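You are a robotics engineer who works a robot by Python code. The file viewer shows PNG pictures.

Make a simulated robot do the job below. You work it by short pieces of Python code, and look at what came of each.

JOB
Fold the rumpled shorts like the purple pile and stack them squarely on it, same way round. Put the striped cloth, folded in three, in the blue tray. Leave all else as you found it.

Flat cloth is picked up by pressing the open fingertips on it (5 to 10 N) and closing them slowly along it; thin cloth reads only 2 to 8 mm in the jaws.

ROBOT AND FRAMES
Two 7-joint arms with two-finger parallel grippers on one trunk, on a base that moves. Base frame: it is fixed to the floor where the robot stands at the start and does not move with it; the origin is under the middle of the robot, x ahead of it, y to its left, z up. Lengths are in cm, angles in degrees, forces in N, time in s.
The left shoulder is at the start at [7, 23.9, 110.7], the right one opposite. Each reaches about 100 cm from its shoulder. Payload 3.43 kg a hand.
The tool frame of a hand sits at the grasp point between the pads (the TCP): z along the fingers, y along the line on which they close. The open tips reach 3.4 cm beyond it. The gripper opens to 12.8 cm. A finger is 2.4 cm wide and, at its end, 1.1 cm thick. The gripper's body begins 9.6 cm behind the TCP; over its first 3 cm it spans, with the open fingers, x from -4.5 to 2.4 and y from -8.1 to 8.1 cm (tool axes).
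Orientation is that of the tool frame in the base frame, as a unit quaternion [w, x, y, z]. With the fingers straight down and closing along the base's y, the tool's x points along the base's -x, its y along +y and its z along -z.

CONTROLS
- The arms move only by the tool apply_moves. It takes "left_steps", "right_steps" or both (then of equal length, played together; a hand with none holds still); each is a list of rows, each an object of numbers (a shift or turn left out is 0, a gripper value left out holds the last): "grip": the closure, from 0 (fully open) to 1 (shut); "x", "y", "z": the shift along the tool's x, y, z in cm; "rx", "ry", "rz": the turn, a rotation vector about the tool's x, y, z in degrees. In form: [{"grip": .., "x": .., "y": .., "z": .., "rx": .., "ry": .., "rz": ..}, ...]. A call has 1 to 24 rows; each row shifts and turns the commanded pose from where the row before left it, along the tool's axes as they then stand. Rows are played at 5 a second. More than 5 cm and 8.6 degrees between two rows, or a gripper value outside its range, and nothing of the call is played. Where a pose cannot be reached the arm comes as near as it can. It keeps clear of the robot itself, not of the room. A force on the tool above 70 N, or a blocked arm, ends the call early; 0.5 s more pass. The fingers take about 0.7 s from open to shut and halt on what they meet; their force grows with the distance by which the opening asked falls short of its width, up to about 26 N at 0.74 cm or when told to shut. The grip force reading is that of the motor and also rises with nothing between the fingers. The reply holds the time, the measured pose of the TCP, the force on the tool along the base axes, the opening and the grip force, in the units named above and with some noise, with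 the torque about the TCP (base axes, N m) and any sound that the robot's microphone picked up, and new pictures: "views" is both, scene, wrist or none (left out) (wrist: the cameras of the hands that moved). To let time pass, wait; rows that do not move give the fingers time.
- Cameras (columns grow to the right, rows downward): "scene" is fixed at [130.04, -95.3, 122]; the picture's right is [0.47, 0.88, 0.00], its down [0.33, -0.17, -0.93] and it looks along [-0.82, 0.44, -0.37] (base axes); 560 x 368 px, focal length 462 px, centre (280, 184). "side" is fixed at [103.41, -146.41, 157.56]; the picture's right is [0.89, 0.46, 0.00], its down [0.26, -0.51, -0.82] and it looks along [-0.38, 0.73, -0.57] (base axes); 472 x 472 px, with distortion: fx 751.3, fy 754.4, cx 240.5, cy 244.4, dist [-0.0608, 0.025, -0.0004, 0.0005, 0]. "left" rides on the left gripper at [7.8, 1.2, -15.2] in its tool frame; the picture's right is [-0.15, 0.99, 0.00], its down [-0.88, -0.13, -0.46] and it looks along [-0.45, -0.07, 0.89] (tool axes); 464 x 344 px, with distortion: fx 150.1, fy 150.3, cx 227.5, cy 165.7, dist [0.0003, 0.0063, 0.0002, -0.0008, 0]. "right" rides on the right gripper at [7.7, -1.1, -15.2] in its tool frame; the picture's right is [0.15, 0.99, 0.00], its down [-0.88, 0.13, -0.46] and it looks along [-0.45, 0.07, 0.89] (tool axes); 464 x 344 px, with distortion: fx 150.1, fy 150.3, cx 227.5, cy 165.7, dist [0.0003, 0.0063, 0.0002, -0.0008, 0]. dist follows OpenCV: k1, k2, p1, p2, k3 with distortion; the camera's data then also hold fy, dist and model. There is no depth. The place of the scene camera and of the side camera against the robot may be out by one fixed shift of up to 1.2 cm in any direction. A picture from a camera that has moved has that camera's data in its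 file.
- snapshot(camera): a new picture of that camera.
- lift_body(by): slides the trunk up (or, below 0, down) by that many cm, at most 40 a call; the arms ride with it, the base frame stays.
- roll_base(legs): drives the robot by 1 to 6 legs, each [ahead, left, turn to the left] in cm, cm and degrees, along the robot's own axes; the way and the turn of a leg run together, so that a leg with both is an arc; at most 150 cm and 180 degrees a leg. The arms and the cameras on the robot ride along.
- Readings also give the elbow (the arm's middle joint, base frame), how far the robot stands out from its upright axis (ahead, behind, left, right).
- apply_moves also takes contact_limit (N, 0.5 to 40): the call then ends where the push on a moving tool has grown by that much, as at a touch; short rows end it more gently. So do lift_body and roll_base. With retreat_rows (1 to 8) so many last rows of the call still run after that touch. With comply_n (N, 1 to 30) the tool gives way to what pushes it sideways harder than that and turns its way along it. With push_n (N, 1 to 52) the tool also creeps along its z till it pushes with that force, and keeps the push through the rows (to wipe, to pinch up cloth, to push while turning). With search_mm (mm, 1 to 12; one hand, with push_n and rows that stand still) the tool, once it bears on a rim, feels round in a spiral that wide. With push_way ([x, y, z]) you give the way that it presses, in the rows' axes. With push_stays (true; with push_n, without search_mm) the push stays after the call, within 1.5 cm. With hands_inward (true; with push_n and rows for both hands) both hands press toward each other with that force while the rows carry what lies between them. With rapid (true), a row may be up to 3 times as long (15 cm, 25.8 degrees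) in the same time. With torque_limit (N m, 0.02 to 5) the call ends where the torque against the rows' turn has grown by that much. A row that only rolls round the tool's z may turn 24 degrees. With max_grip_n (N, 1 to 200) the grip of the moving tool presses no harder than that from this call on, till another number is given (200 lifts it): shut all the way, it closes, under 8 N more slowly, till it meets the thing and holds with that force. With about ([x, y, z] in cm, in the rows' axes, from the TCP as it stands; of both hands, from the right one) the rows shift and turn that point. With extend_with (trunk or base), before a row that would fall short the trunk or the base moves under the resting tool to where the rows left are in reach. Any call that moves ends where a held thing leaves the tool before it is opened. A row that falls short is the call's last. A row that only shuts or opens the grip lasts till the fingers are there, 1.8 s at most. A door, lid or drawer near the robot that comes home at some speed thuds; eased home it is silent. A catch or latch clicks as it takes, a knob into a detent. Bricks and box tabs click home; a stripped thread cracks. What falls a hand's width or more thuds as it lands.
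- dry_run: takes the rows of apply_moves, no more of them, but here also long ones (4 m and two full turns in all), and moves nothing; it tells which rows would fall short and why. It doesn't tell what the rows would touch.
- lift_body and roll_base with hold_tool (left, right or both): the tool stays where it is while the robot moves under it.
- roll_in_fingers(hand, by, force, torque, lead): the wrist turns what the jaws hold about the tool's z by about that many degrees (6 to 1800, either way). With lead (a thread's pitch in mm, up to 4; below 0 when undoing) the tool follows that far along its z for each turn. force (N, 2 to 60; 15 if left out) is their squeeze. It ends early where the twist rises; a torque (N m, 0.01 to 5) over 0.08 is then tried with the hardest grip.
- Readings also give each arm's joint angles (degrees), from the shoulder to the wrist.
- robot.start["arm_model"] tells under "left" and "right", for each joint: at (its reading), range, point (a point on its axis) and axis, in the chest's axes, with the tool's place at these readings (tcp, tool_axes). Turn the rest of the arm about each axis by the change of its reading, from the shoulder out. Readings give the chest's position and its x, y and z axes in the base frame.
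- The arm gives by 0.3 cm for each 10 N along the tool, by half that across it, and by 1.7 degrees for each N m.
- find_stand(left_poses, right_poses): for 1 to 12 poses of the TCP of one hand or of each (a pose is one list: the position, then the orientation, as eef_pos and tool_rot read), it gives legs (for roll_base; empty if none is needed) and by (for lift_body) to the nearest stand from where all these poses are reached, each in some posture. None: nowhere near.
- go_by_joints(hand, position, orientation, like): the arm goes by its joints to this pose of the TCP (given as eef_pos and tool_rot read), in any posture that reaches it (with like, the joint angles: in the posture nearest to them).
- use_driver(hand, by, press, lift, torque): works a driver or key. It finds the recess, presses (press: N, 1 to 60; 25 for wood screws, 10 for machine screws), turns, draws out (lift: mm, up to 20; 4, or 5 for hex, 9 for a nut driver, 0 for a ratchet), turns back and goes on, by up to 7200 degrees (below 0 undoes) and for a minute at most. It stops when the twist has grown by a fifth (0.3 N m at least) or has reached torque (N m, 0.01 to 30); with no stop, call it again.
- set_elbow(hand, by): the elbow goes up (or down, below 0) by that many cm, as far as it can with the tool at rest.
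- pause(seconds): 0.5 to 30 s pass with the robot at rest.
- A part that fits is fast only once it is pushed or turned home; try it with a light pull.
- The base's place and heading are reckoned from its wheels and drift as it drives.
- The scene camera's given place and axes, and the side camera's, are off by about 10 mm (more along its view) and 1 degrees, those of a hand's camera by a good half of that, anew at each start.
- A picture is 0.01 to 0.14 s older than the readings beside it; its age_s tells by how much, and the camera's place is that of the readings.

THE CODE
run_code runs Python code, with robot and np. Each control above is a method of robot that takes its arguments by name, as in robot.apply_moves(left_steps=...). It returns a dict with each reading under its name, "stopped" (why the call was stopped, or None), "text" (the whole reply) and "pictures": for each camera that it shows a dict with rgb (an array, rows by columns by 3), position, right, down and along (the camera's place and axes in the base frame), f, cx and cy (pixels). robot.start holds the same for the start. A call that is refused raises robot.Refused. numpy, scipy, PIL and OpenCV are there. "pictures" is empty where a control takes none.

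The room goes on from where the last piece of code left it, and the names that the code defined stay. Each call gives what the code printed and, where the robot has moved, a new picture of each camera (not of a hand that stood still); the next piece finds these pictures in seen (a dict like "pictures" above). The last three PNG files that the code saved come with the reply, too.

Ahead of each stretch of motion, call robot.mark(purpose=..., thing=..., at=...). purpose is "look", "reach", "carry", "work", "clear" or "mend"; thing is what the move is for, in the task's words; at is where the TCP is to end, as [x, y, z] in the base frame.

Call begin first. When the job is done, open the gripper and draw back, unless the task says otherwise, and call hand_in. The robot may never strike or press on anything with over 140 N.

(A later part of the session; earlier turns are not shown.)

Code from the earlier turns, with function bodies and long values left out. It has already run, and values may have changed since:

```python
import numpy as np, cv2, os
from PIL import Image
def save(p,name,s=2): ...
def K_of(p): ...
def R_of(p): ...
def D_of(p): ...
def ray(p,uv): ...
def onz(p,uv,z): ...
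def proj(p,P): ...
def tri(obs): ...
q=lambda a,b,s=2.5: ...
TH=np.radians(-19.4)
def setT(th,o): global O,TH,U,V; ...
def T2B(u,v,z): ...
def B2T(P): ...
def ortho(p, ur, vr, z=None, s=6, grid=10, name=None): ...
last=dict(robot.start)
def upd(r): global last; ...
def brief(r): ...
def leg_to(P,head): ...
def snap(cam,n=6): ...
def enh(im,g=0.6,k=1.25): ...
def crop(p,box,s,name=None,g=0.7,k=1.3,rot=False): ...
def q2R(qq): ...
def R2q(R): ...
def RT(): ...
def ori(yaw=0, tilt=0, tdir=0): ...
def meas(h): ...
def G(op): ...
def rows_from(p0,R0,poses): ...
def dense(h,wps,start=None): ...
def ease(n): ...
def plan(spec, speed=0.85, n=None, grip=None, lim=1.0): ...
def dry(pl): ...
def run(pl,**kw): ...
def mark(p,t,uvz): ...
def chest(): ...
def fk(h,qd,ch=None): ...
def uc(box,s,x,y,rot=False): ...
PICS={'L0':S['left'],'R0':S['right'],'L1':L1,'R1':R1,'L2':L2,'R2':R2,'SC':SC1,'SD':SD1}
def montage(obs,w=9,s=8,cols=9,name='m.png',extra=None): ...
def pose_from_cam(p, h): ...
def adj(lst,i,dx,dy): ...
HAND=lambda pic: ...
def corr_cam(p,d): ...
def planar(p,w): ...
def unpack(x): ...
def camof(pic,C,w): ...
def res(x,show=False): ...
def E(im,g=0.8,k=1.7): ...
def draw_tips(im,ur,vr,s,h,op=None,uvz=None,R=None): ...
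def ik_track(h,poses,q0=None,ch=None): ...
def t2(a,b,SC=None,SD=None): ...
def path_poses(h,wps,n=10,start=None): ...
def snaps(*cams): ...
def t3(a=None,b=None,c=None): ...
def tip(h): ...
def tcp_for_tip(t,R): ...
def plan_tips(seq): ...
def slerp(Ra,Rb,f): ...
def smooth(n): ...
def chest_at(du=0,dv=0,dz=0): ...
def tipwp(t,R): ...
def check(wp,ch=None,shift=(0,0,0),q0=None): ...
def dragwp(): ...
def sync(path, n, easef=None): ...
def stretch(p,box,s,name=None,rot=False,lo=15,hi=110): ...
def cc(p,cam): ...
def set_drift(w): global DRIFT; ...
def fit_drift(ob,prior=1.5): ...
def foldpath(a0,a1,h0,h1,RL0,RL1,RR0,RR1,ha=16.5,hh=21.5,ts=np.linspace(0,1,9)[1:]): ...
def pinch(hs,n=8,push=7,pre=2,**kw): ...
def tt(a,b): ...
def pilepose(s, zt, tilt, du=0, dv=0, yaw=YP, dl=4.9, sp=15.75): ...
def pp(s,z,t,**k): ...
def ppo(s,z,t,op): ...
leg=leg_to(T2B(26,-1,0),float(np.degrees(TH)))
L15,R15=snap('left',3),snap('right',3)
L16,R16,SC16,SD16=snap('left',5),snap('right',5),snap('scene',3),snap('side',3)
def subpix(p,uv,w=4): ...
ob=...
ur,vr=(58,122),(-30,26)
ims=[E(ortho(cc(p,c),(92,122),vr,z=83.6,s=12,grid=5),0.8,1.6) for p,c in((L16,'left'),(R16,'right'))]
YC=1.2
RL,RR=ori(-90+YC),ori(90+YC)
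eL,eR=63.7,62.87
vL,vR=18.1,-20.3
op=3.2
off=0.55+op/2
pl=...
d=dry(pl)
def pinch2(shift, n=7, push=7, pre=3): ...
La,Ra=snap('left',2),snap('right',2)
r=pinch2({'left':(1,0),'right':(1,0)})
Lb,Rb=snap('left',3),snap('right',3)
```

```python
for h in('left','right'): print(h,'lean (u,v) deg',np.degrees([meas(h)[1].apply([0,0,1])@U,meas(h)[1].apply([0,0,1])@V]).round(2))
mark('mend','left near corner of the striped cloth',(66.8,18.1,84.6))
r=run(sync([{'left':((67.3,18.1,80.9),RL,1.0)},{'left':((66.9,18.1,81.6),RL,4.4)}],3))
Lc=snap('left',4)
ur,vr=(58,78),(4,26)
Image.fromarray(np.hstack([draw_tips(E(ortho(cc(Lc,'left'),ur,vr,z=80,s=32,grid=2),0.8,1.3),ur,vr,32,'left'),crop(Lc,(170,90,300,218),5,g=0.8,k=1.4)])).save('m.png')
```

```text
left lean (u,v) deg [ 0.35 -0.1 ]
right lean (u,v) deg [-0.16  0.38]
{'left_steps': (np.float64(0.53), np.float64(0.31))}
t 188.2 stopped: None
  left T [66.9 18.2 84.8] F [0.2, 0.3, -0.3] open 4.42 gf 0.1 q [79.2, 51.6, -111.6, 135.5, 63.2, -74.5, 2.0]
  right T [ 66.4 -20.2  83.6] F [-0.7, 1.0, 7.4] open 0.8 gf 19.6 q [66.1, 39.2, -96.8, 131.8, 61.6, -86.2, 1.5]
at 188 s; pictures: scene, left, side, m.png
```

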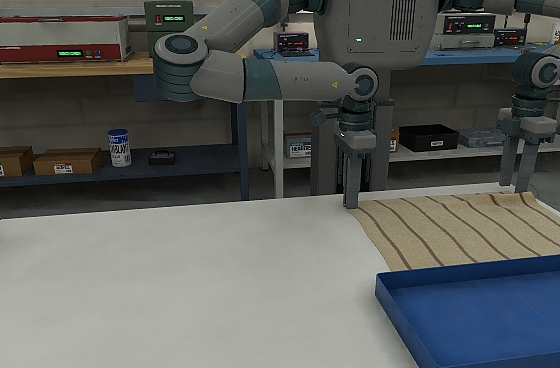

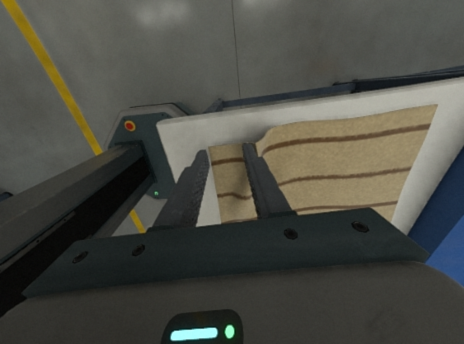

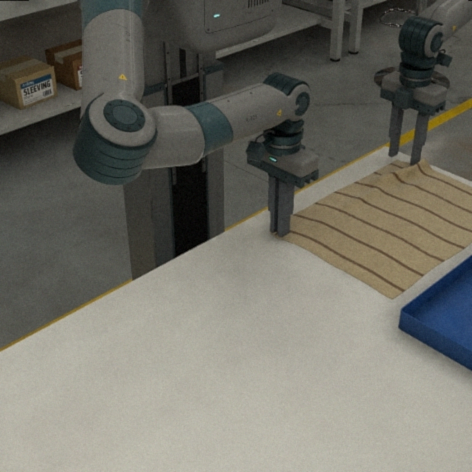

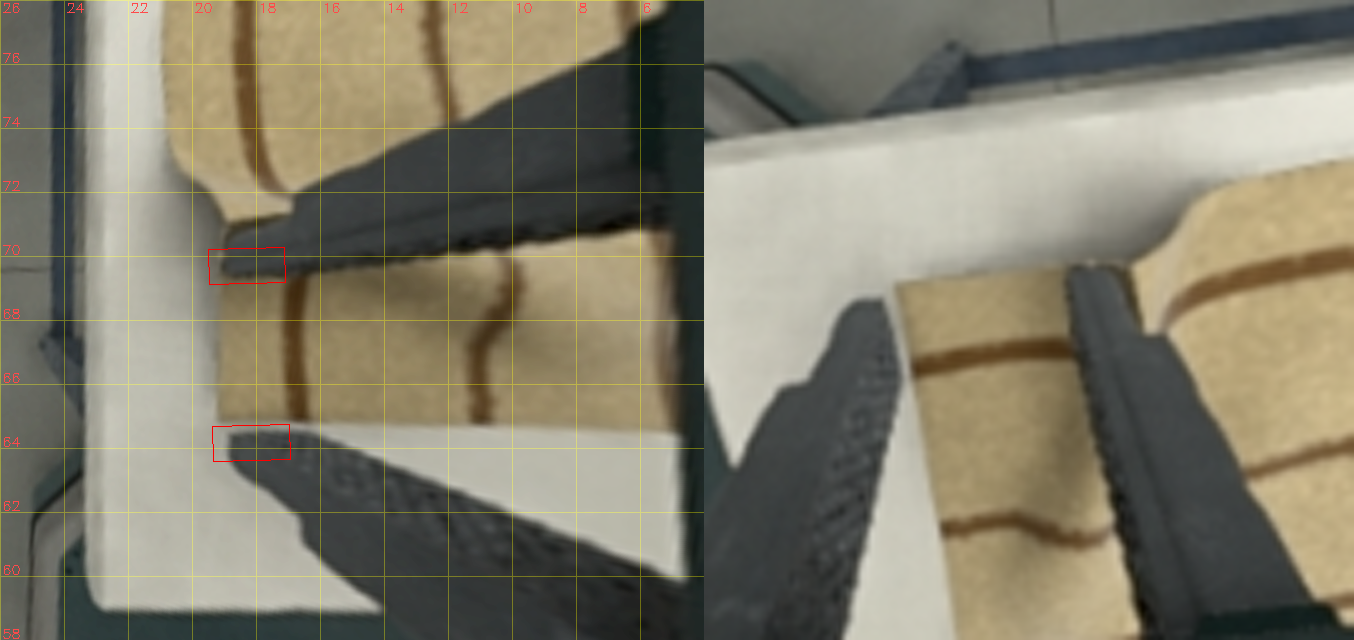

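```python
RL2=ori(-90+YC,0.6,180)
r=run(sync([{'left':((67.6,17.6,81.3),RL2,3.8)},{'left':((67.6,17.6,80.7),RL2,3.8)}],3))
r=upd(robot.apply_moves(left_steps=[dict(z=0.3)]*4,contact_limit=4));brief(r)
r=pinch(['left'],n=8,push=9,pre=3)
Lb=snap('left',3);print(tip('left'),tip('right'))
crop(Lb,(170,100,300,200),7,'m.png',g=0.8,k=1.4);
```

```text
{'left_steps': (np.float64(0.7), np.float64(0.24))}
t 189.6 stopped: None
  left T [67.6 17.6 84.1] F [0.7, 0.3, 0.3] open 3.82 gf 0.0 q [78.6, 50.3, -111.5, 133.8, 63.2, -74.1, 1.3]
  right T [ 66.4 -20.2  83.6] F [-0.4, 1.0, 7.2] open 0.8 gf 19.5 q [66.1, 39.2, -96.8, 131.8, 61.6, -86.2, 1.5]
t 190.9 stopped: stopped in row 4 (left hand): the force on the tool changed by as much as was asked; the commanded pose now lies on the row's line, as far along as the tool got
  left T [67.6 17.6 83.6] F [-0.2, -0.2, 0.9] open 3.82 gf 0.1 q [78.0, 50.2, -111.5, 133.5, 62.5, -73.8, 1.3]
  right T [ 66.4 -20.2  83.8] F [1.1, 1.8, 6.6] open 0.61 gf 14.8 q [66.3, 39.3, -96.6, 132.1, 61.7, -86.4, 1.8]
t 194.2 stopped: None
  left T [67.7 17.5 83.6] F [0.6, -0.4, 8.2] open 0.26 gf 25.6 q [77.8, 50.1, -111.4, 133.1, 62.7, -73.8, 1.0]
  right T [ 66.4 -20.3  83.8] F [-0.2, 1.5, 6.8] open 0.18 gf 26.1 q [66.3, 39.2, -96.6, 131.9, 61.9, -86.4, 1.5]
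[67.64576369 17.51176019 80.1600883 ] [ 66.3753924  -20.23759166  80.39006802]
at 194 s; pictures: scene, right, left, side, m.png
```

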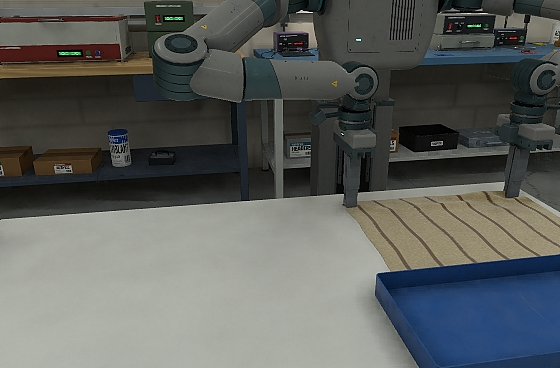

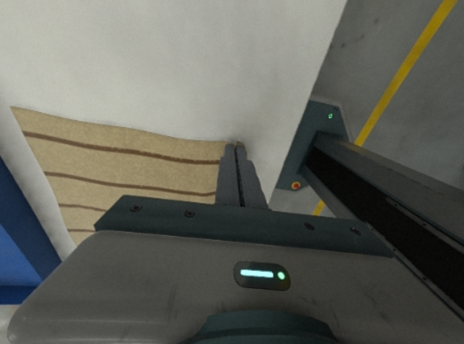

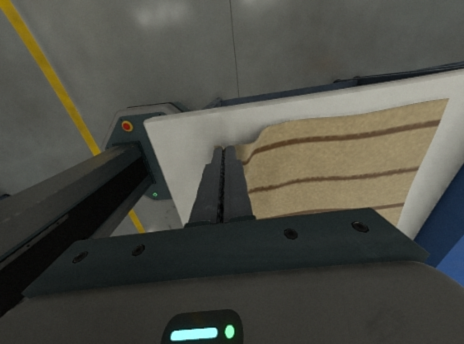

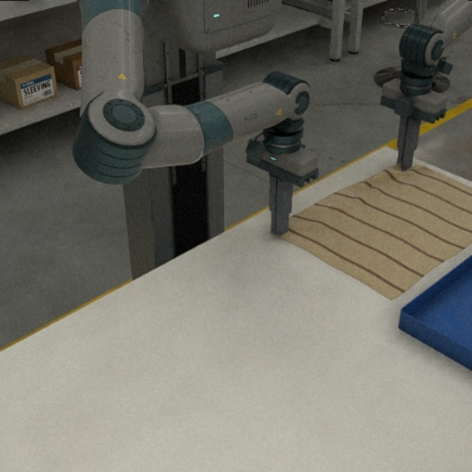

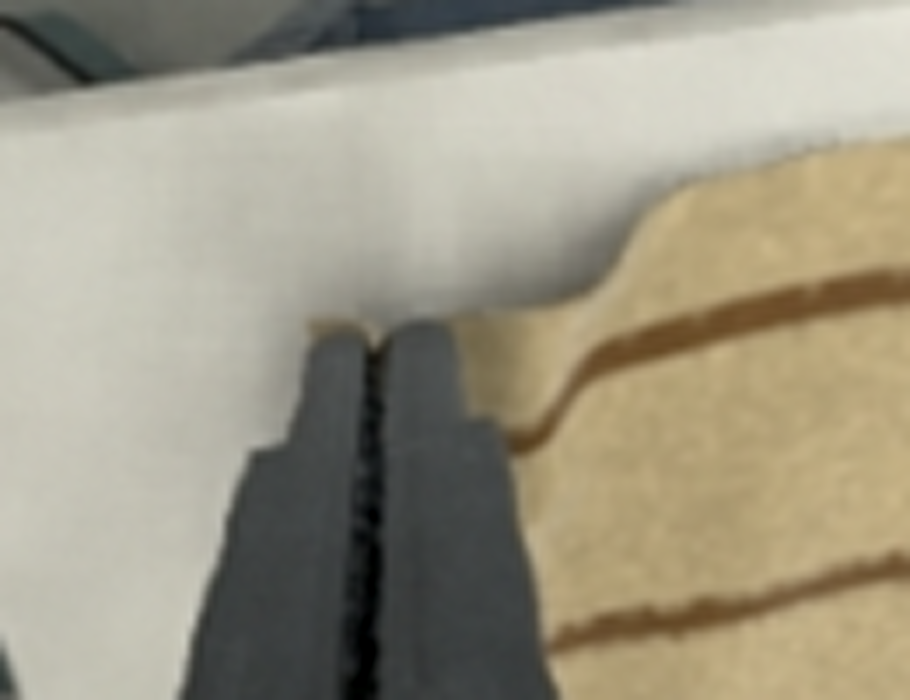

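```python
def cp(uR,z,tilt,td,dL=0.9,op=None,vL=17.7,vR=-20.35):
    w={'left':((uR+dL,vL,z),ori(-90+YC,tilt,td+YC)),'right':((uR,vR,z),ori(90+YC,tilt,td+YC))}
    return w if op is None else {h:(*w[h],op) for h in w}
pl=sync([cp(67.2,83.2,3,180),cp(70.5,85.4,12,180),cp(74.5,85.0,24,180),cp(77.2,82.8,35,180)],12);d=dry(pl)
assert 'every row' in d['text']
mark('work','striped cloth: fold the near third over',(80,-1,84.5))
r=run(pl)
Lb,Rb,SDb,SCb=snap('left',3),snap('right',3),snap('side',3),snap('scene',3);print(tip('left'),tip('right'))
ur,vr=(60,100),(-28,26)
ims=[E(ortho(cc(p,c),ur,vr,z=80.3,s=12,grid=5),0.8,1.3) for p,c in((Lb,'left'),(Rb,'right'),(SDb,'side'),(SCb,'scene'))]
Image.fromarray(np.vstack([np.hstack(ims[:2]),np.hstack(ims[2:])])).save('map.png')
crop(SDb,(270,150,472,310),6,'sd1.png',g=0.8,k=1.4);
```

```text
{'left_steps': (np.float64(1.87), np.float64(3.39)), 'right_steps': (np.float64(1.82), np.float64(3.39))}
dry 12 rows: every row is in reach
t 197.4 stopped: None
  left T [80.  17.7 85.3] F [0.5, 1.6, 1.5] open 0.25 gf 26.1 q [79.8, 35.5, -105.6, 84.3, 110.4, -90.0, -41.3]
  right T [ 79.2 -20.3  85.4] F [1.7, -0.4, 2.0] open 0.18 gf 25.8 q [70.9, 25.9, -90.3, 81.5, 102.0, -99.7, -36.0]
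[78.0283045  17.71222151 82.51403273] [ 77.22580057 -20.32099576  82.57742822]
at 197 s; pictures: scene, right, left, side, map.png, sd1.png
```

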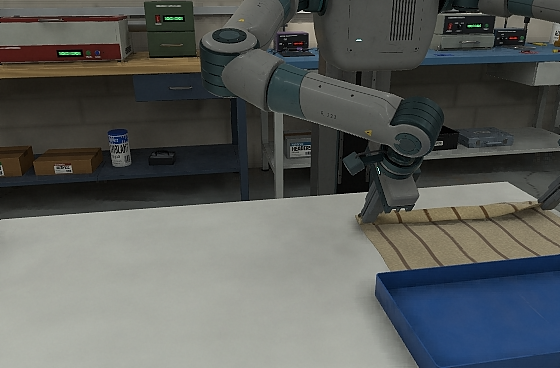

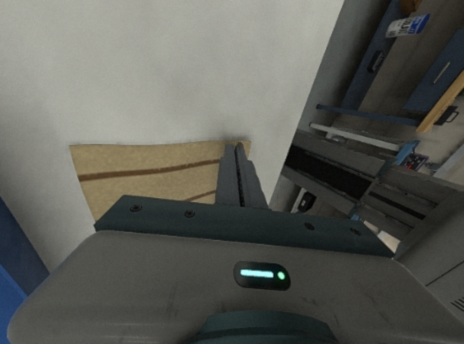

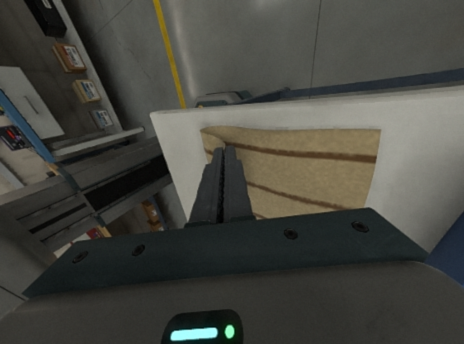

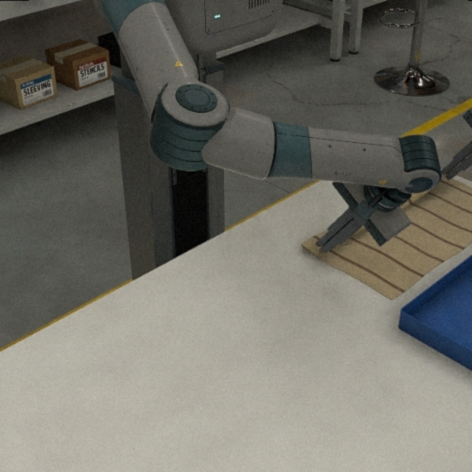

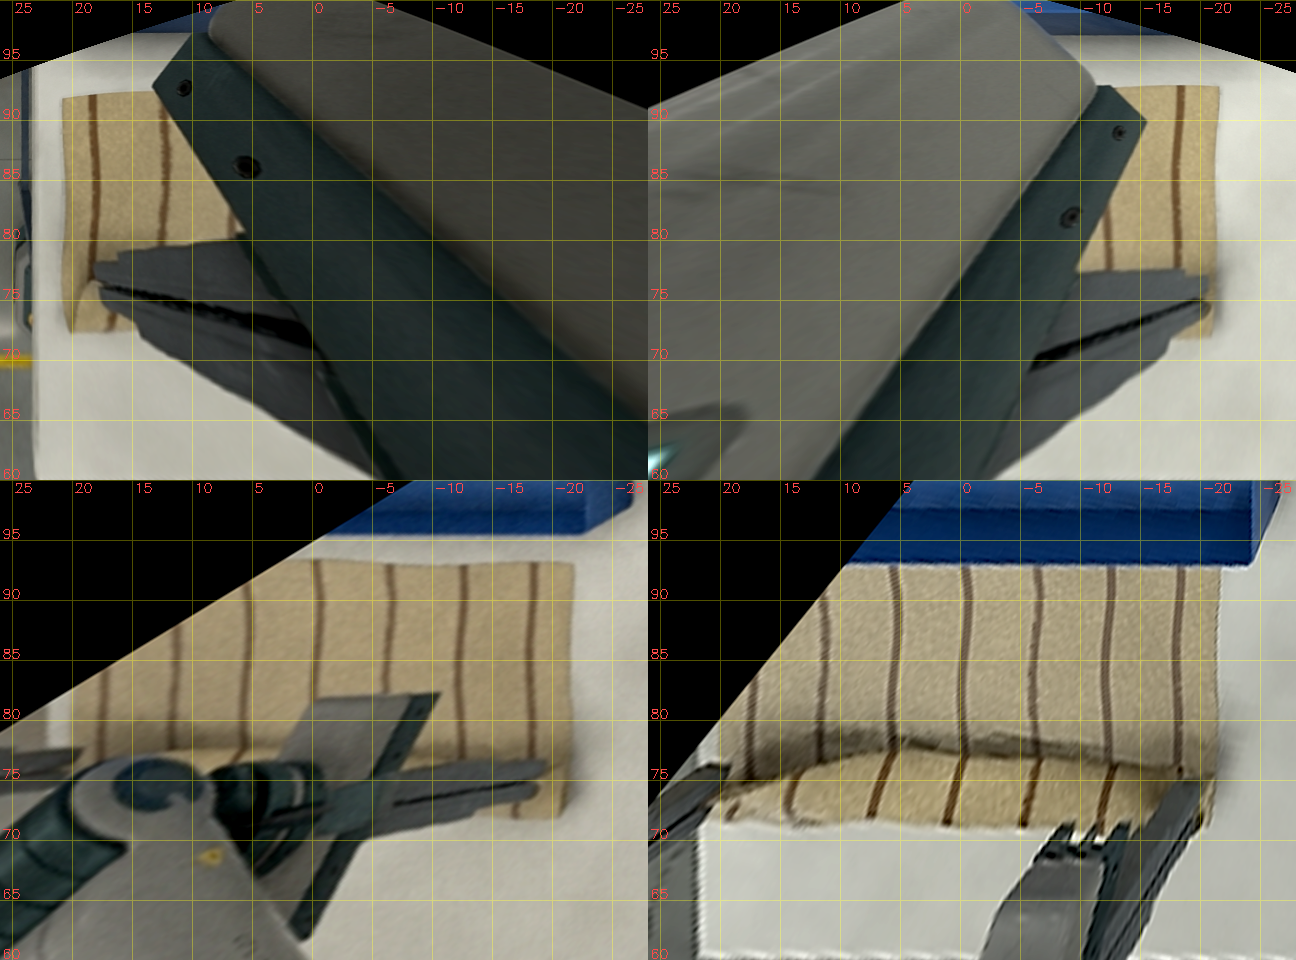

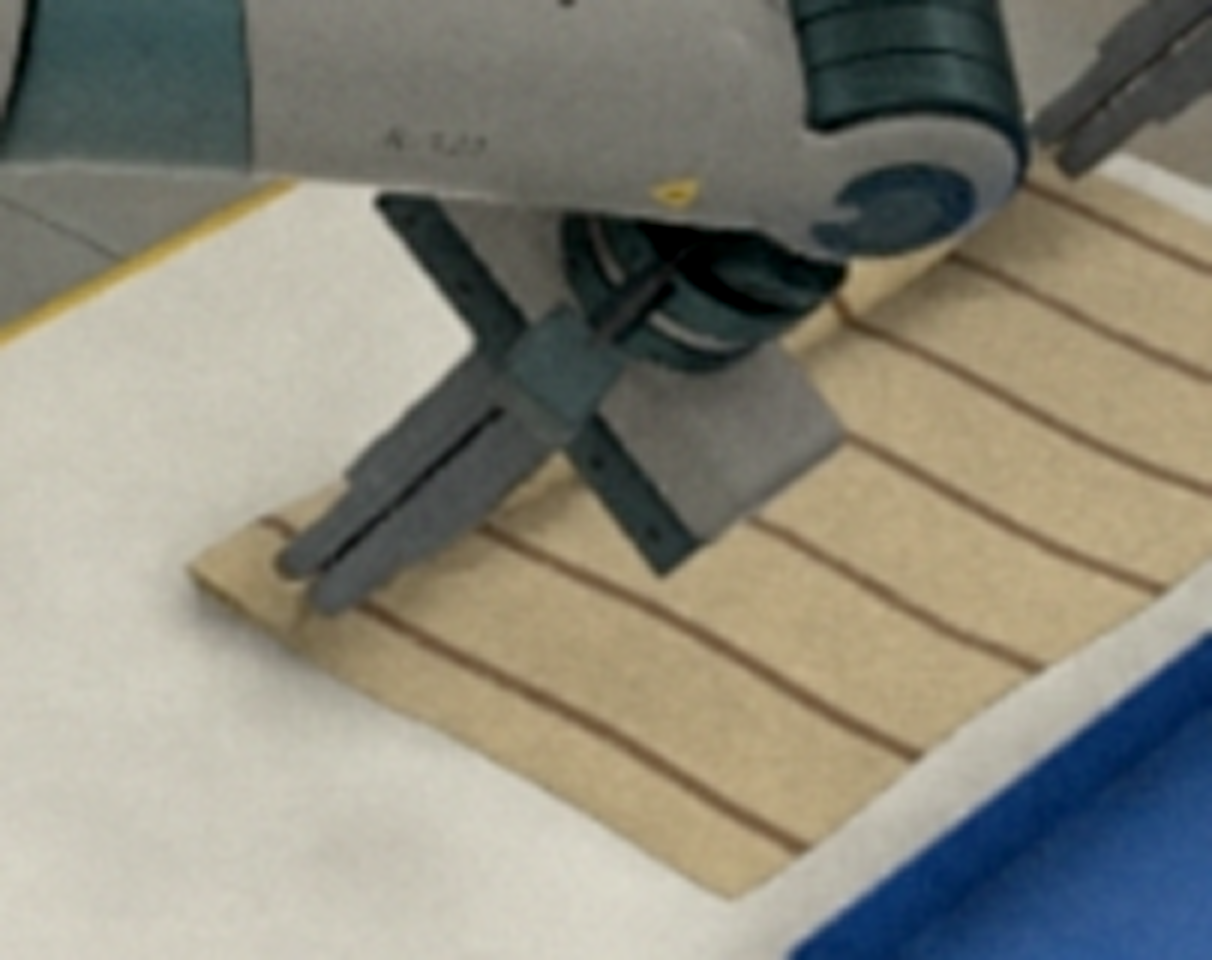

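```python
def cq(uL,uR,z,tilt,td,op=None,vL=18.6,vR=-19.9,yaw=0):
    w={'left':((uL,vL,z),ori(-90+yaw,tilt,td+yaw)),'right':((uR,vR,z),ori(90+yaw,tilt,td+yaw))}
    return w if op is None else {h:(*w[h],op) for h in w}
r=run(sync([cq(78.4,79.5,81.7,40,180)],4))
mark('clear','striped cloth: near flap',(86,-1,90))
pl=sync([cq(79.2,80.3,82.1,40,180,2.2),cq(81.5,82.6,82.9,36,180,4.2),cq(85,86,85,20,180,4.2),cq(88.6,89.6,86.5,0,180,3.8,vL=19.0,vR=-19.8)],10);d=dry(pl)
assert 'every row' in d['text']
r=run(pl)
Lb,Rb,SDb,SCb=snap('left',4),snap('right',4),snap('side',3),snap('scene',3);print(tip('left'),tip('right'))
ur,vr=(64,102),(-28,26)
ims=[E(ortho(cc(p,c),ur,vr,z=80.1,s=12.5,grid=5),0.8,1.3) for p,c in((Lb,'left'),(Rb,'right'),(SDb,'side'),(SCb,'scene'))]
Image.fromarray(np.vstack([np.hstack(ims[:2]),np.hstack(ims[2:])])).save('map.png')
Image.fromarray(np.hstack([crop(Lb,(110,90,310,220),3.5,g=0.8,k=1.4),crop(Rb,(150,90,350,220),3.5,g=0.8,k=1.4)])).save('m.png')
```

```text
{'left_steps': (np.float64(0.49), np.float64(1.81)), 'right_steps': (np.float64(0.92), np.float64(1.79))}
t 198.7 stopped: None
  left T [80.6 18.6 84.2] F [0.5, 1.2, 1.7] open 0.26 gf 25.8 q [77.6, 32.8, -105.5, 75.8, 113.3, -95.1, -47.6]
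  right T [ 81.7 -19.9  84.3] F [3.2, 0.7, 2.1] open 0.18 gf 26.0 q [70.1, 20.8, -90.2, 68.3, 104.2, -103.8, -42.2]
{'left_steps': (np.float64(2.28), np.float64(4.64)), 'right_steps': (np.float64(2.27), np.float64(4.64))}
dry 10 rows: every row is in reach
t 201.7 stopped: None
  left T [88.5 18.9 89.9] F [0.0, 0.1, 0.1] open 3.86 gf 0.0 q [87.8, 42.8, -105.4, 100.7, 84.8, -73.9, -29.8]
  right T [ 89.6 -19.9  89.9] F [0.7, 0.0, 1.1] open 3.88 gf 0.1 q [78.4, 30.1, -90.7, 93.7, 79.7, -84.0, -27.6]
[88.54290905 18.96052523 86.52005437] [ 89.61521218 -19.87320225  86.52010872]
at 202 s; pictures: scene, right, left, side, map.png, m.png
```

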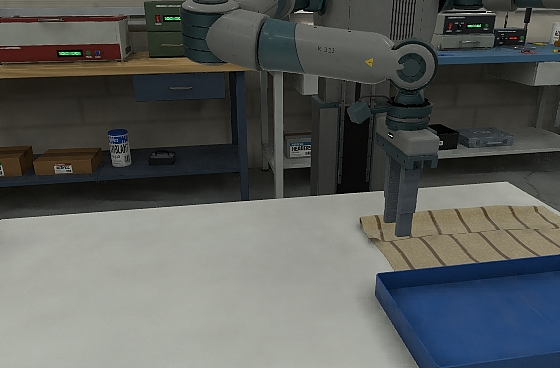

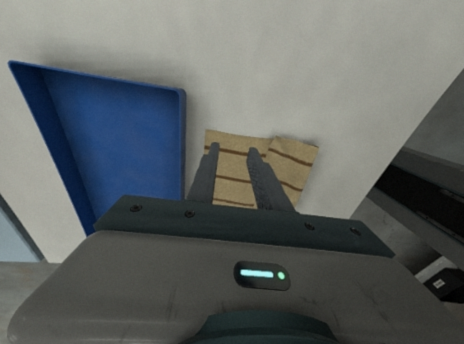

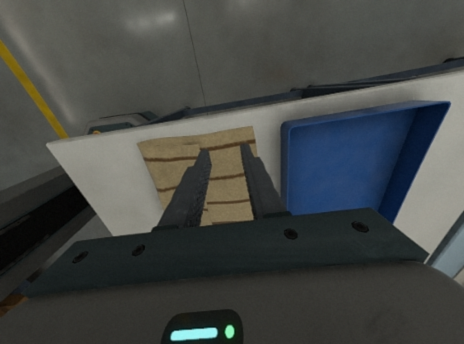

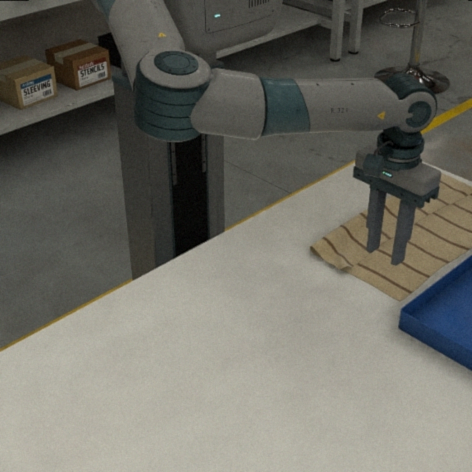

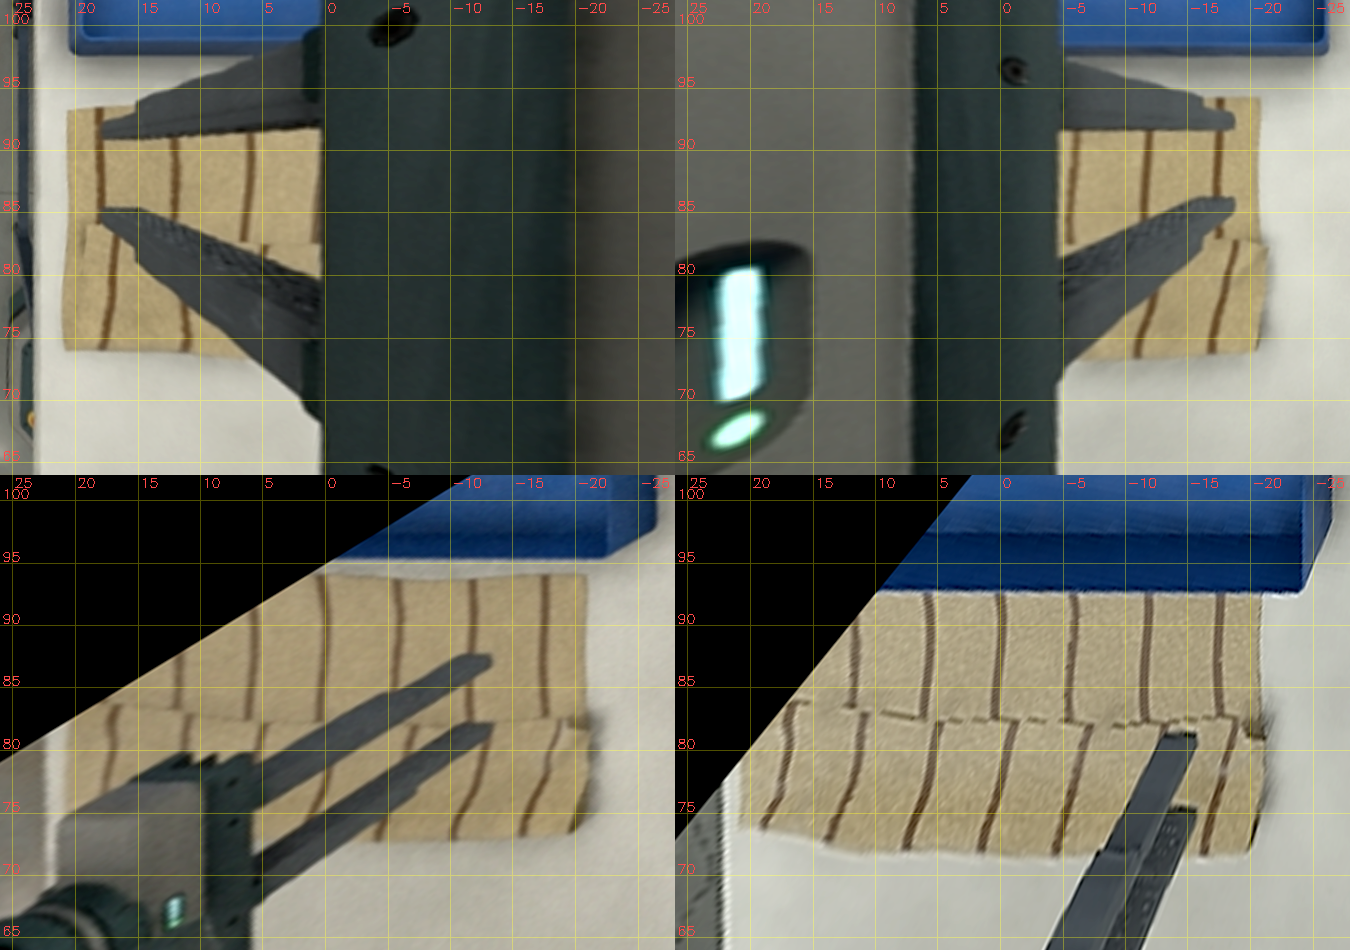

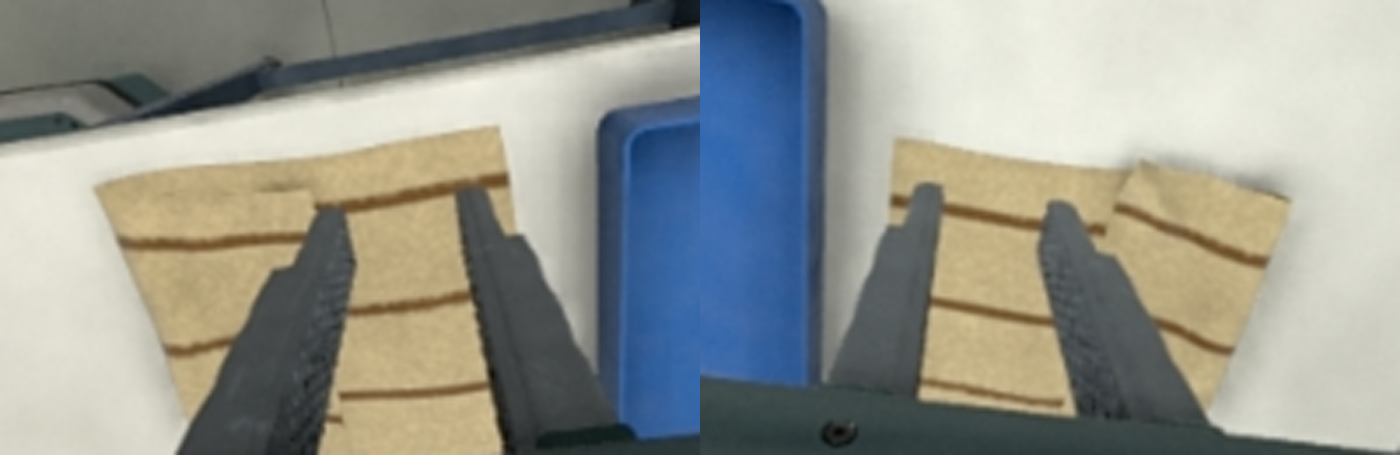

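```python
Image.fromarray(np.hstack([crop(Rb,(255,120,330,175),9,g=0.8,k=1.4),crop(SDb,(300,230,375,285),9,g=0.8,k=1.4)])).save('m2.png')
mark('reach','far corners of the striped cloth',(91,0,83.5))
pl=sync([cq(90.4,91.3,83,0.5,0,3.7,vL=18.9,vR=-19.0),cq(90.45,91.35,80.8,0.5,0,3.7,vL=18.9,vR=-19.0)],4)
r=run(pl)
r=upd(robot.apply_moves(left_steps=[dict(z=0.3)]*4,right_steps=[dict(z=0.3)]*4,contact_limit=4));brief(r)
for h in('left','right'): print(h,'lean (u,v) deg',np.degrees([meas(h)[1].apply([0,0,1])@U,meas(h)[1].apply([0,0,1])@V]).round(2))
La,Ra=snap('left',2),snap('right',2)
r=pinch(['left','right'],n=8,push=8,pre=3)
Lb,Rb=snap('left',3),snap('right',3);print(tip('left'),tip('right'))
Image.fromarray(np.vstack([np.hstack([crop(p,(150,100,320,200),4,g=0.8,k=1.4) for p in pr]) for pr in((La,Ra),(Lb,Rb))])).save('m.png')
```

```text
{'left_steps': (np.float64(2.07), np.float64(0.36)), 'right_steps': (np.float64(2.08), np.float64(0.48))}
t 203.0 stopped: None
  left T [90.5 18.9 84.2] F [-0.1, 0.2, 0.5] open 3.86 gf 0.0 q [83.2, 40.2, -107.0, 93.9, 82.3, -68.3, -32.2]
  right T [ 91.4 -19.   84.1] F [0.9, -0.6, 1.3] open 3.88 gf 0.0 q [74.6, 26.9, -92.9, 86.9, 76.0, -79.2, -29.7]
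t 204.4 stopped: stopped in row 4 (left hand): the force on the tool changed by as much as was asked; the commanded pose now lies on the row's line, as far along as the tool got
  left T [90.4 18.9 83.6] F [0.5, 0.3, 1.4] open 3.46 gf 0.2 q [82.5, 40.0, -106.9, 93.3, 82.1, -68.1, -32.5]
  right T [ 91.4 -19.   83.6] F [0.6, 0.0, 2.2] open 3.48 gf 0.2 q [74.1, 26.6, -92.9, 86.3, 75.7, -78.9, -29.9]
left lean (u,v) deg [ 0.56 -0.39]
right lean (u,v) deg [ 0.41 -0.01]
t 212.1 stopped: None
  left T [90.5 18.9 83.6] F [-0.5, 0.1, 8.2] open 0.29 gf 7.0 q [82.2, 39.8, -106.6, 93.1, 81.7, -68.2, -32.5]
  right T [ 91.4 -19.   83.6] F [0.4, -0.1, 8.3] open 0.28 gf 7.9 q [73.9, 26.6, -92.8, 86.4, 75.2, -78.8, -29.9]
[90.49727862 18.86628434 80.17027179] [ 91.40006806 -18.9743314   80.16030596]
at 212 s; pictures: scene, right, left, side, m2.png, m.png
```

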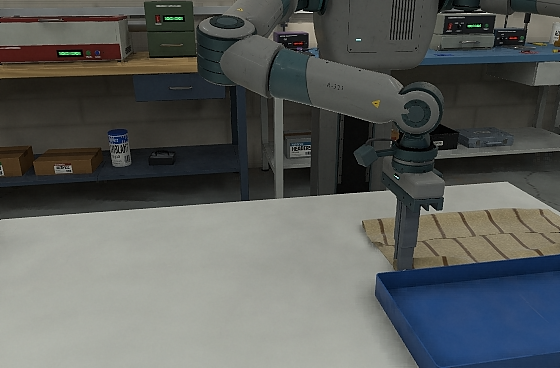

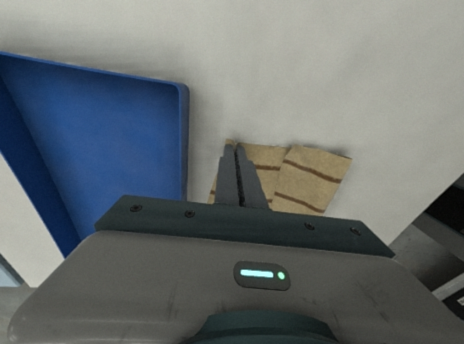

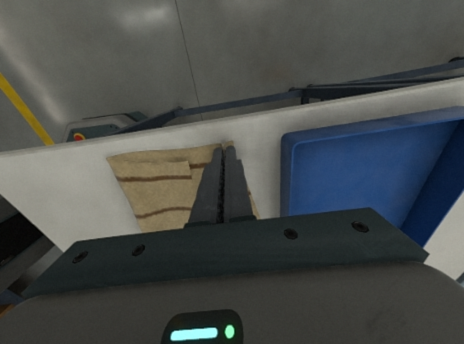

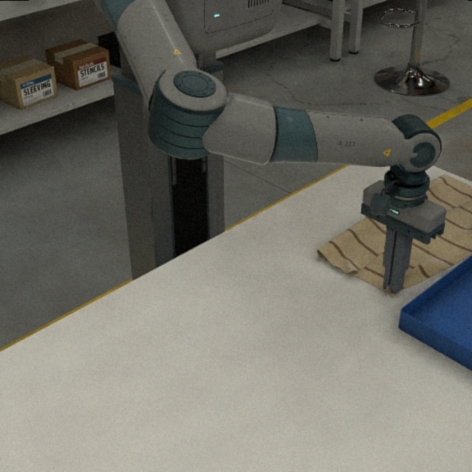

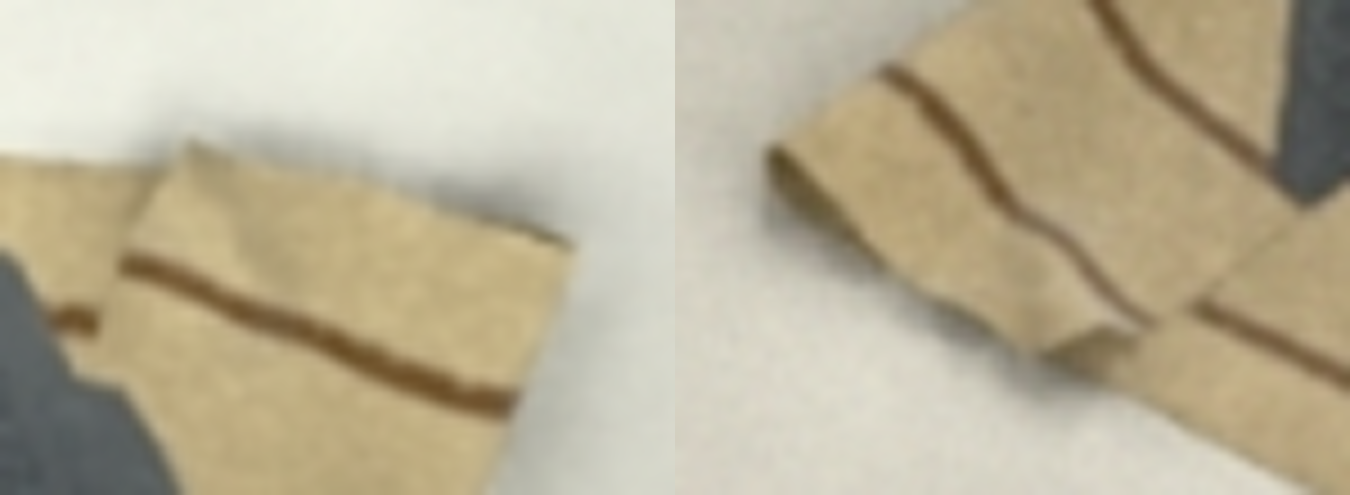

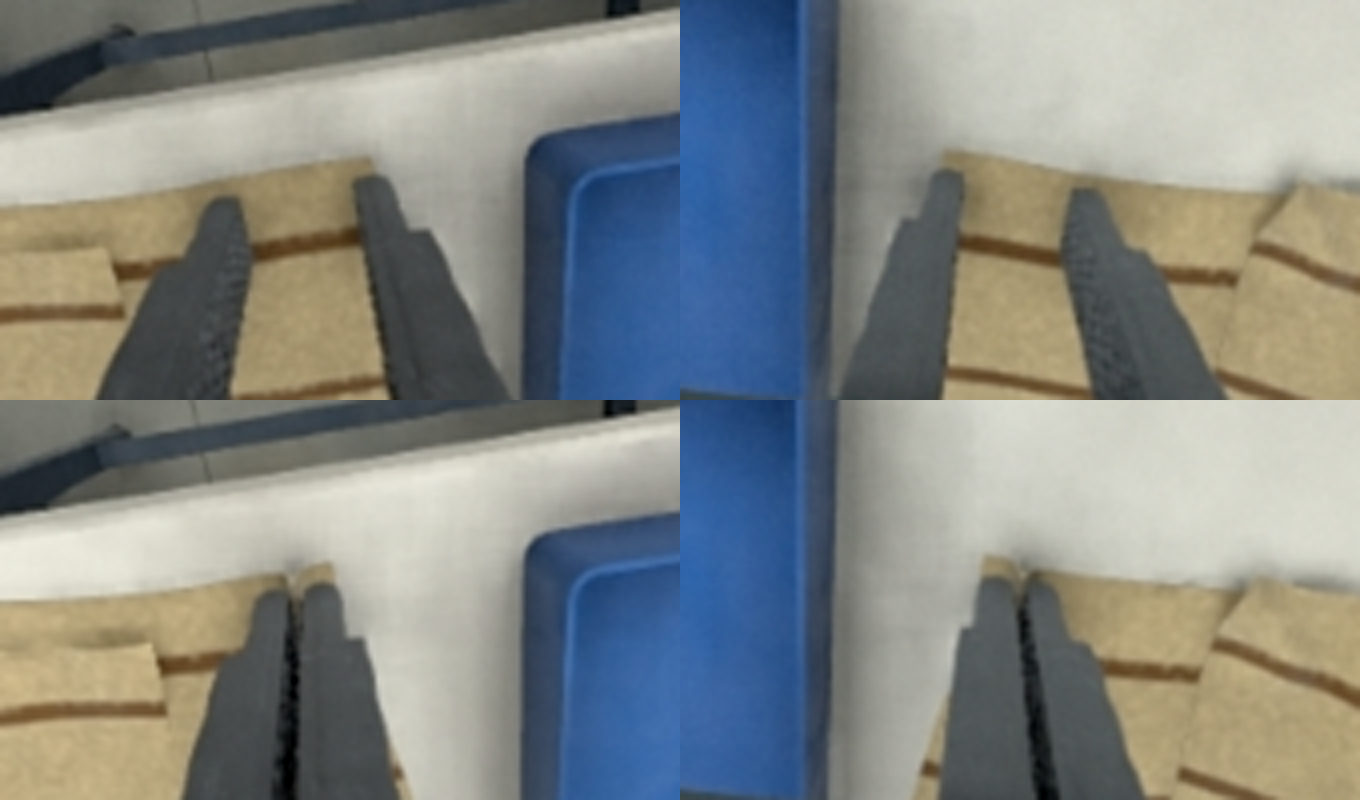

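```python
ur,vr=(66,100),(-28,26)
for p,c,uv in((Lb,'left',(105.5,157.5)),(Rb,'right',(352,158.5))): print('near fold end',B2T(onz(cc(p,c),uv,80.4)).round(1))
k=dict(vL=18.95,vR=-19.1)
pl=sync([cq(90.0,90.8,83.0,3,0,**k),cq(87.3,87.6,85.4,12,0,**k),cq(83.8,83.4,85.2,24,0,**k),cq(81.6,80.8,83.2,35,0,**k)],12);d=dry(pl)
assert 'every row' in d['text']
mark('work','striped cloth: fold the far third over',(78.5,0,84.7))
r=run(pl)
Lb,Rb,SDb,SCb=snap('left',3),snap('right',3),snap('side',3),snap('scene',3);print(tip('left'),tip('right'))
ims=[E(ortho(cc(p,c),ur,vr,z=80.5,s=12.5,grid=5),0.8,1.3) for p,c in((Lb,'left'),(Rb,'right'),(SDb,'side'),(SCb,'scene'))]
Image.fromarray(np.vstack([np.hstack(ims[:2]),np.hstack(ims[2:])])).save('map.png')
crop(SDb,(290,150,472,310),6,'sd1.png',g=0.8,k=1.4);
```

```text
near fold end [76.  21.  80.4]
near fold end [ 75.5 -20.5  80.4]
{'left_steps': (np.float64(1.81), np.float64(3.36)), 'right_steps': (np.float64(1.84), np.float64(3.36))}
dry 12 rows: every row is in reach
t 215.1 stopped: None
  left T [79.6 19.  85.7] F [-0.4, -2.1, -1.8] open 0.28 gf 6.6 q [73.6, 52.6, -111.4, 134.0, 21.5, -76.4, 9.7]
  right T [ 78.8 -19.1  85.7] F [0.0, -0.2, 0.4] open 0.28 gf 8.2 q [66.7, 36.8, -102.1, 131.2, 23.7, -88.5, 9.3]
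[81.5680704  18.97104795 82.88127484] [ 80.77261405 -19.10715509  82.90921875]
at 215 s; pictures: scene, right, left, side, map.png, sd1.png
```

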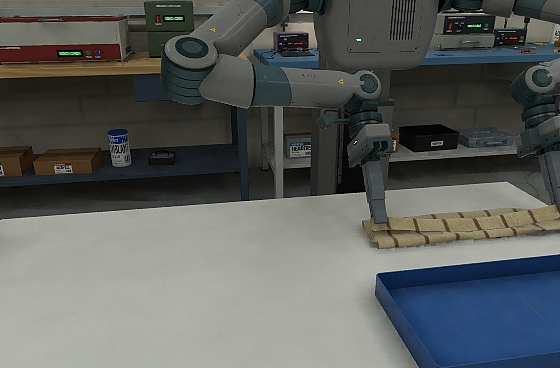

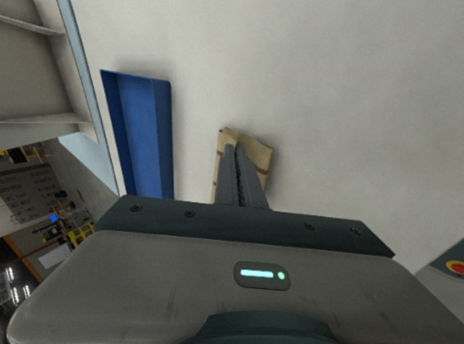

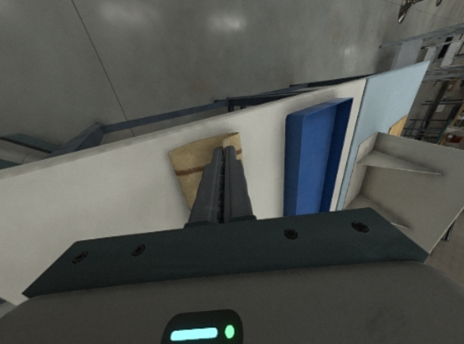

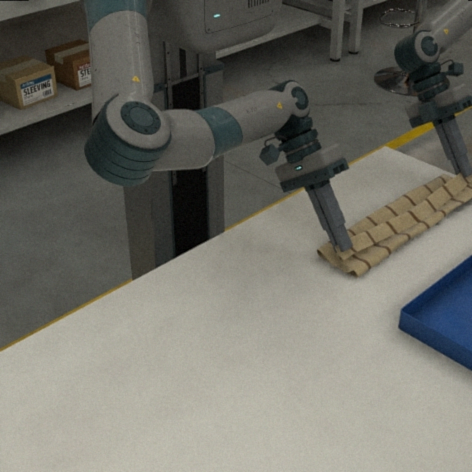

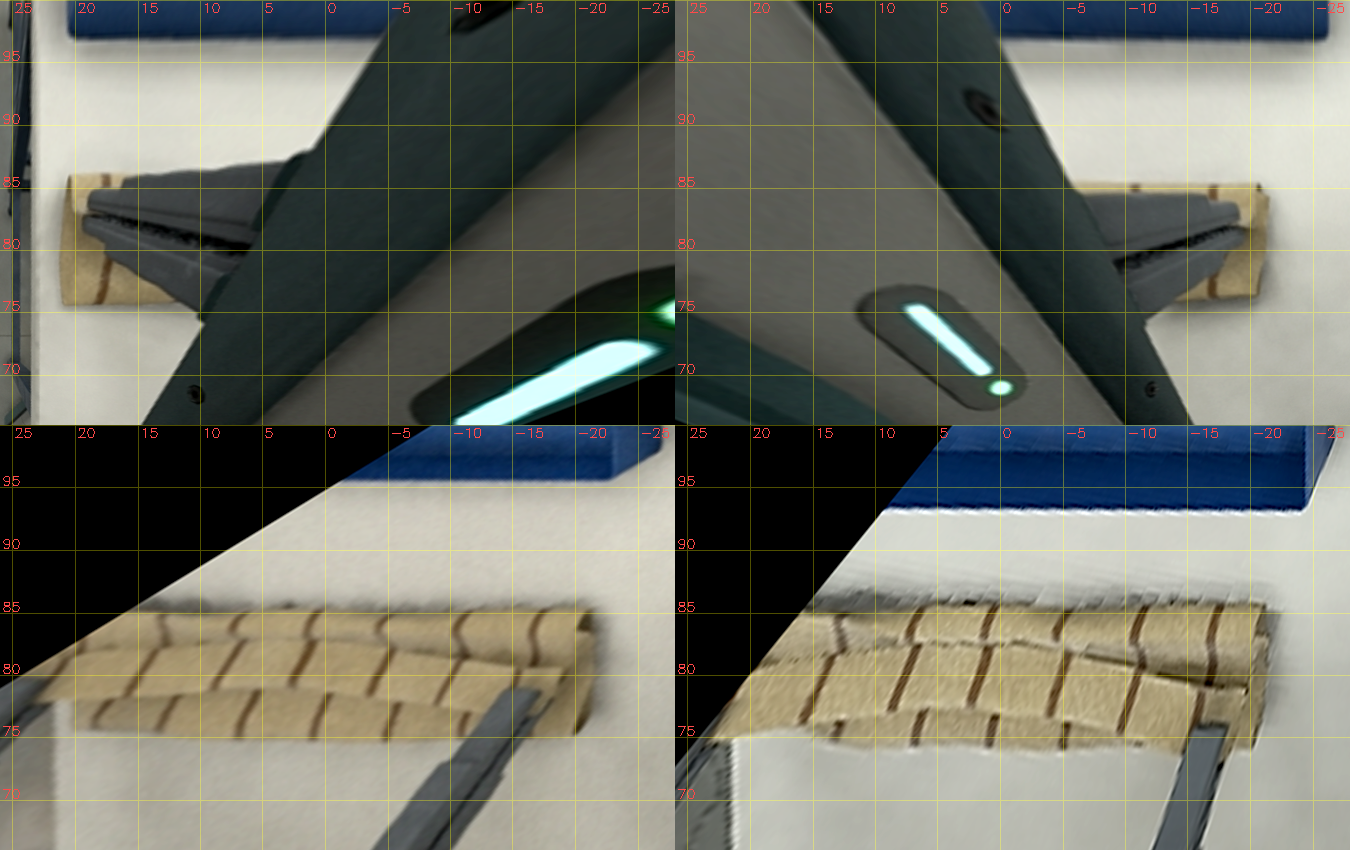

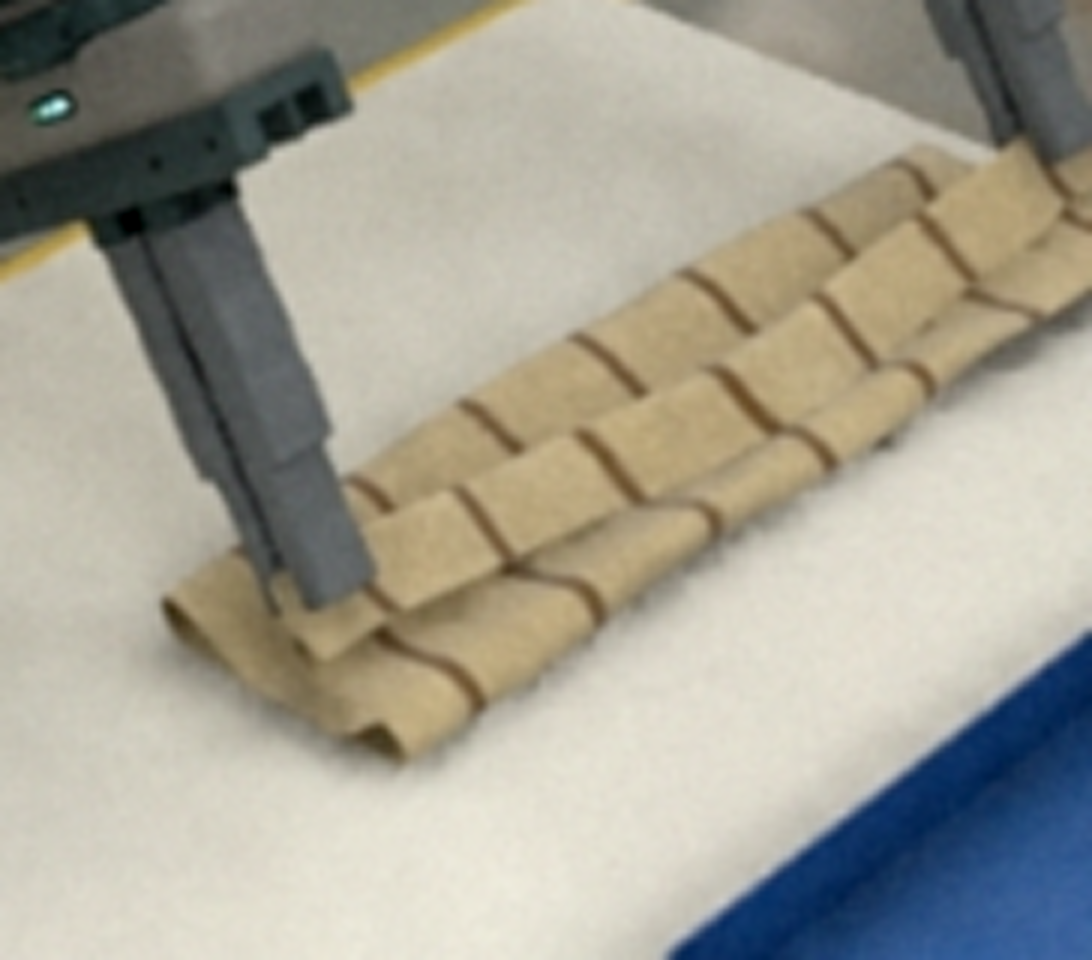

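```python
k=dict(vL=19.1,vR=-19.2)
pl=sync([cq(80.5,79.9,82.1,50,0,**k)],4);d=dry(pl)
assert 'every row' in d['text']
r=run(pl)
mark('clear','striped cloth: top flap',(76,0,87))
pl=sync([cq(80.7,80.1,82.9,50,0,2.5,**k),cq(80.0,79.4,84.3,48,0,6.0,**k),cq(78,77.4,85.0,40,0,7.0,**k)],7);d=dry(pl)
assert 'every row' in d['text']
r=run(pl)
Lb,Rb,SDb,SCb=snap('left',3),snap('right',3),snap('side',3),snap('scene',3);print(tip('left'),tip('right'))
Image.fromarray(np.hstack([crop(Lb,(160,100,300,220),5,g=0.8,k=1.4),crop(Rb,(165,100,305,220),5,g=0.8,k=1.4)])).save('m.png')
crop(SDb,(290,150,472,310),6,'sd1.png',g=0.8,k=1.4);
```

```text
{'left_steps': (np.float64(0.74), np.float64(5.04)), 'right_steps': (np.float64(0.7), np.float64(5.06))}
dry 4 rows: every row is in reach
t 216.5 stopped: None
  left T [77.9 19.1 84.3] F [-0.5, -3.4, -2.0] open 0.28 gf 6.8 q [63.8, 52.1, -115.5, 136.0, -6.5, -84.2, 17.0]
  right T [ 77.3 -19.2  84.2] F [-0.2, -0.8, 0.5] open 0.28 gf 8.1 q [59.5, 36.0, -109.0, 133.1, -2.4, -94.9, 13.7]
{'left_steps': (np.float64(1.28), np.float64(2.03)), 'right_steps': (np.float64(1.29), np.float64(2.03))}
dry 7 rows: every row is in reach
t 218.4 stopped: None
  left T [75.8 19.2 87.6] F [-0.5, -2.3, -1.9] open 7.03 gf 0.1 q [70.1, 54.1, -112.2, 142.2, 11.7, -84.7, 12.7]
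  right T [ 75.2 -19.2  87.6] F [-0.5, -0.1, 0.5] open 7.06 gf 0.0 q [64.1, 36.9, -103.6, 139.2, 15.2, -96.9, 12.2]
[78.01005401 19.16348086 84.94327553] [ 77.40448429 -19.20567587  85.0163926 ]
at 218 s; pictures: scene, right, left, side, m.png, sd1.png
```

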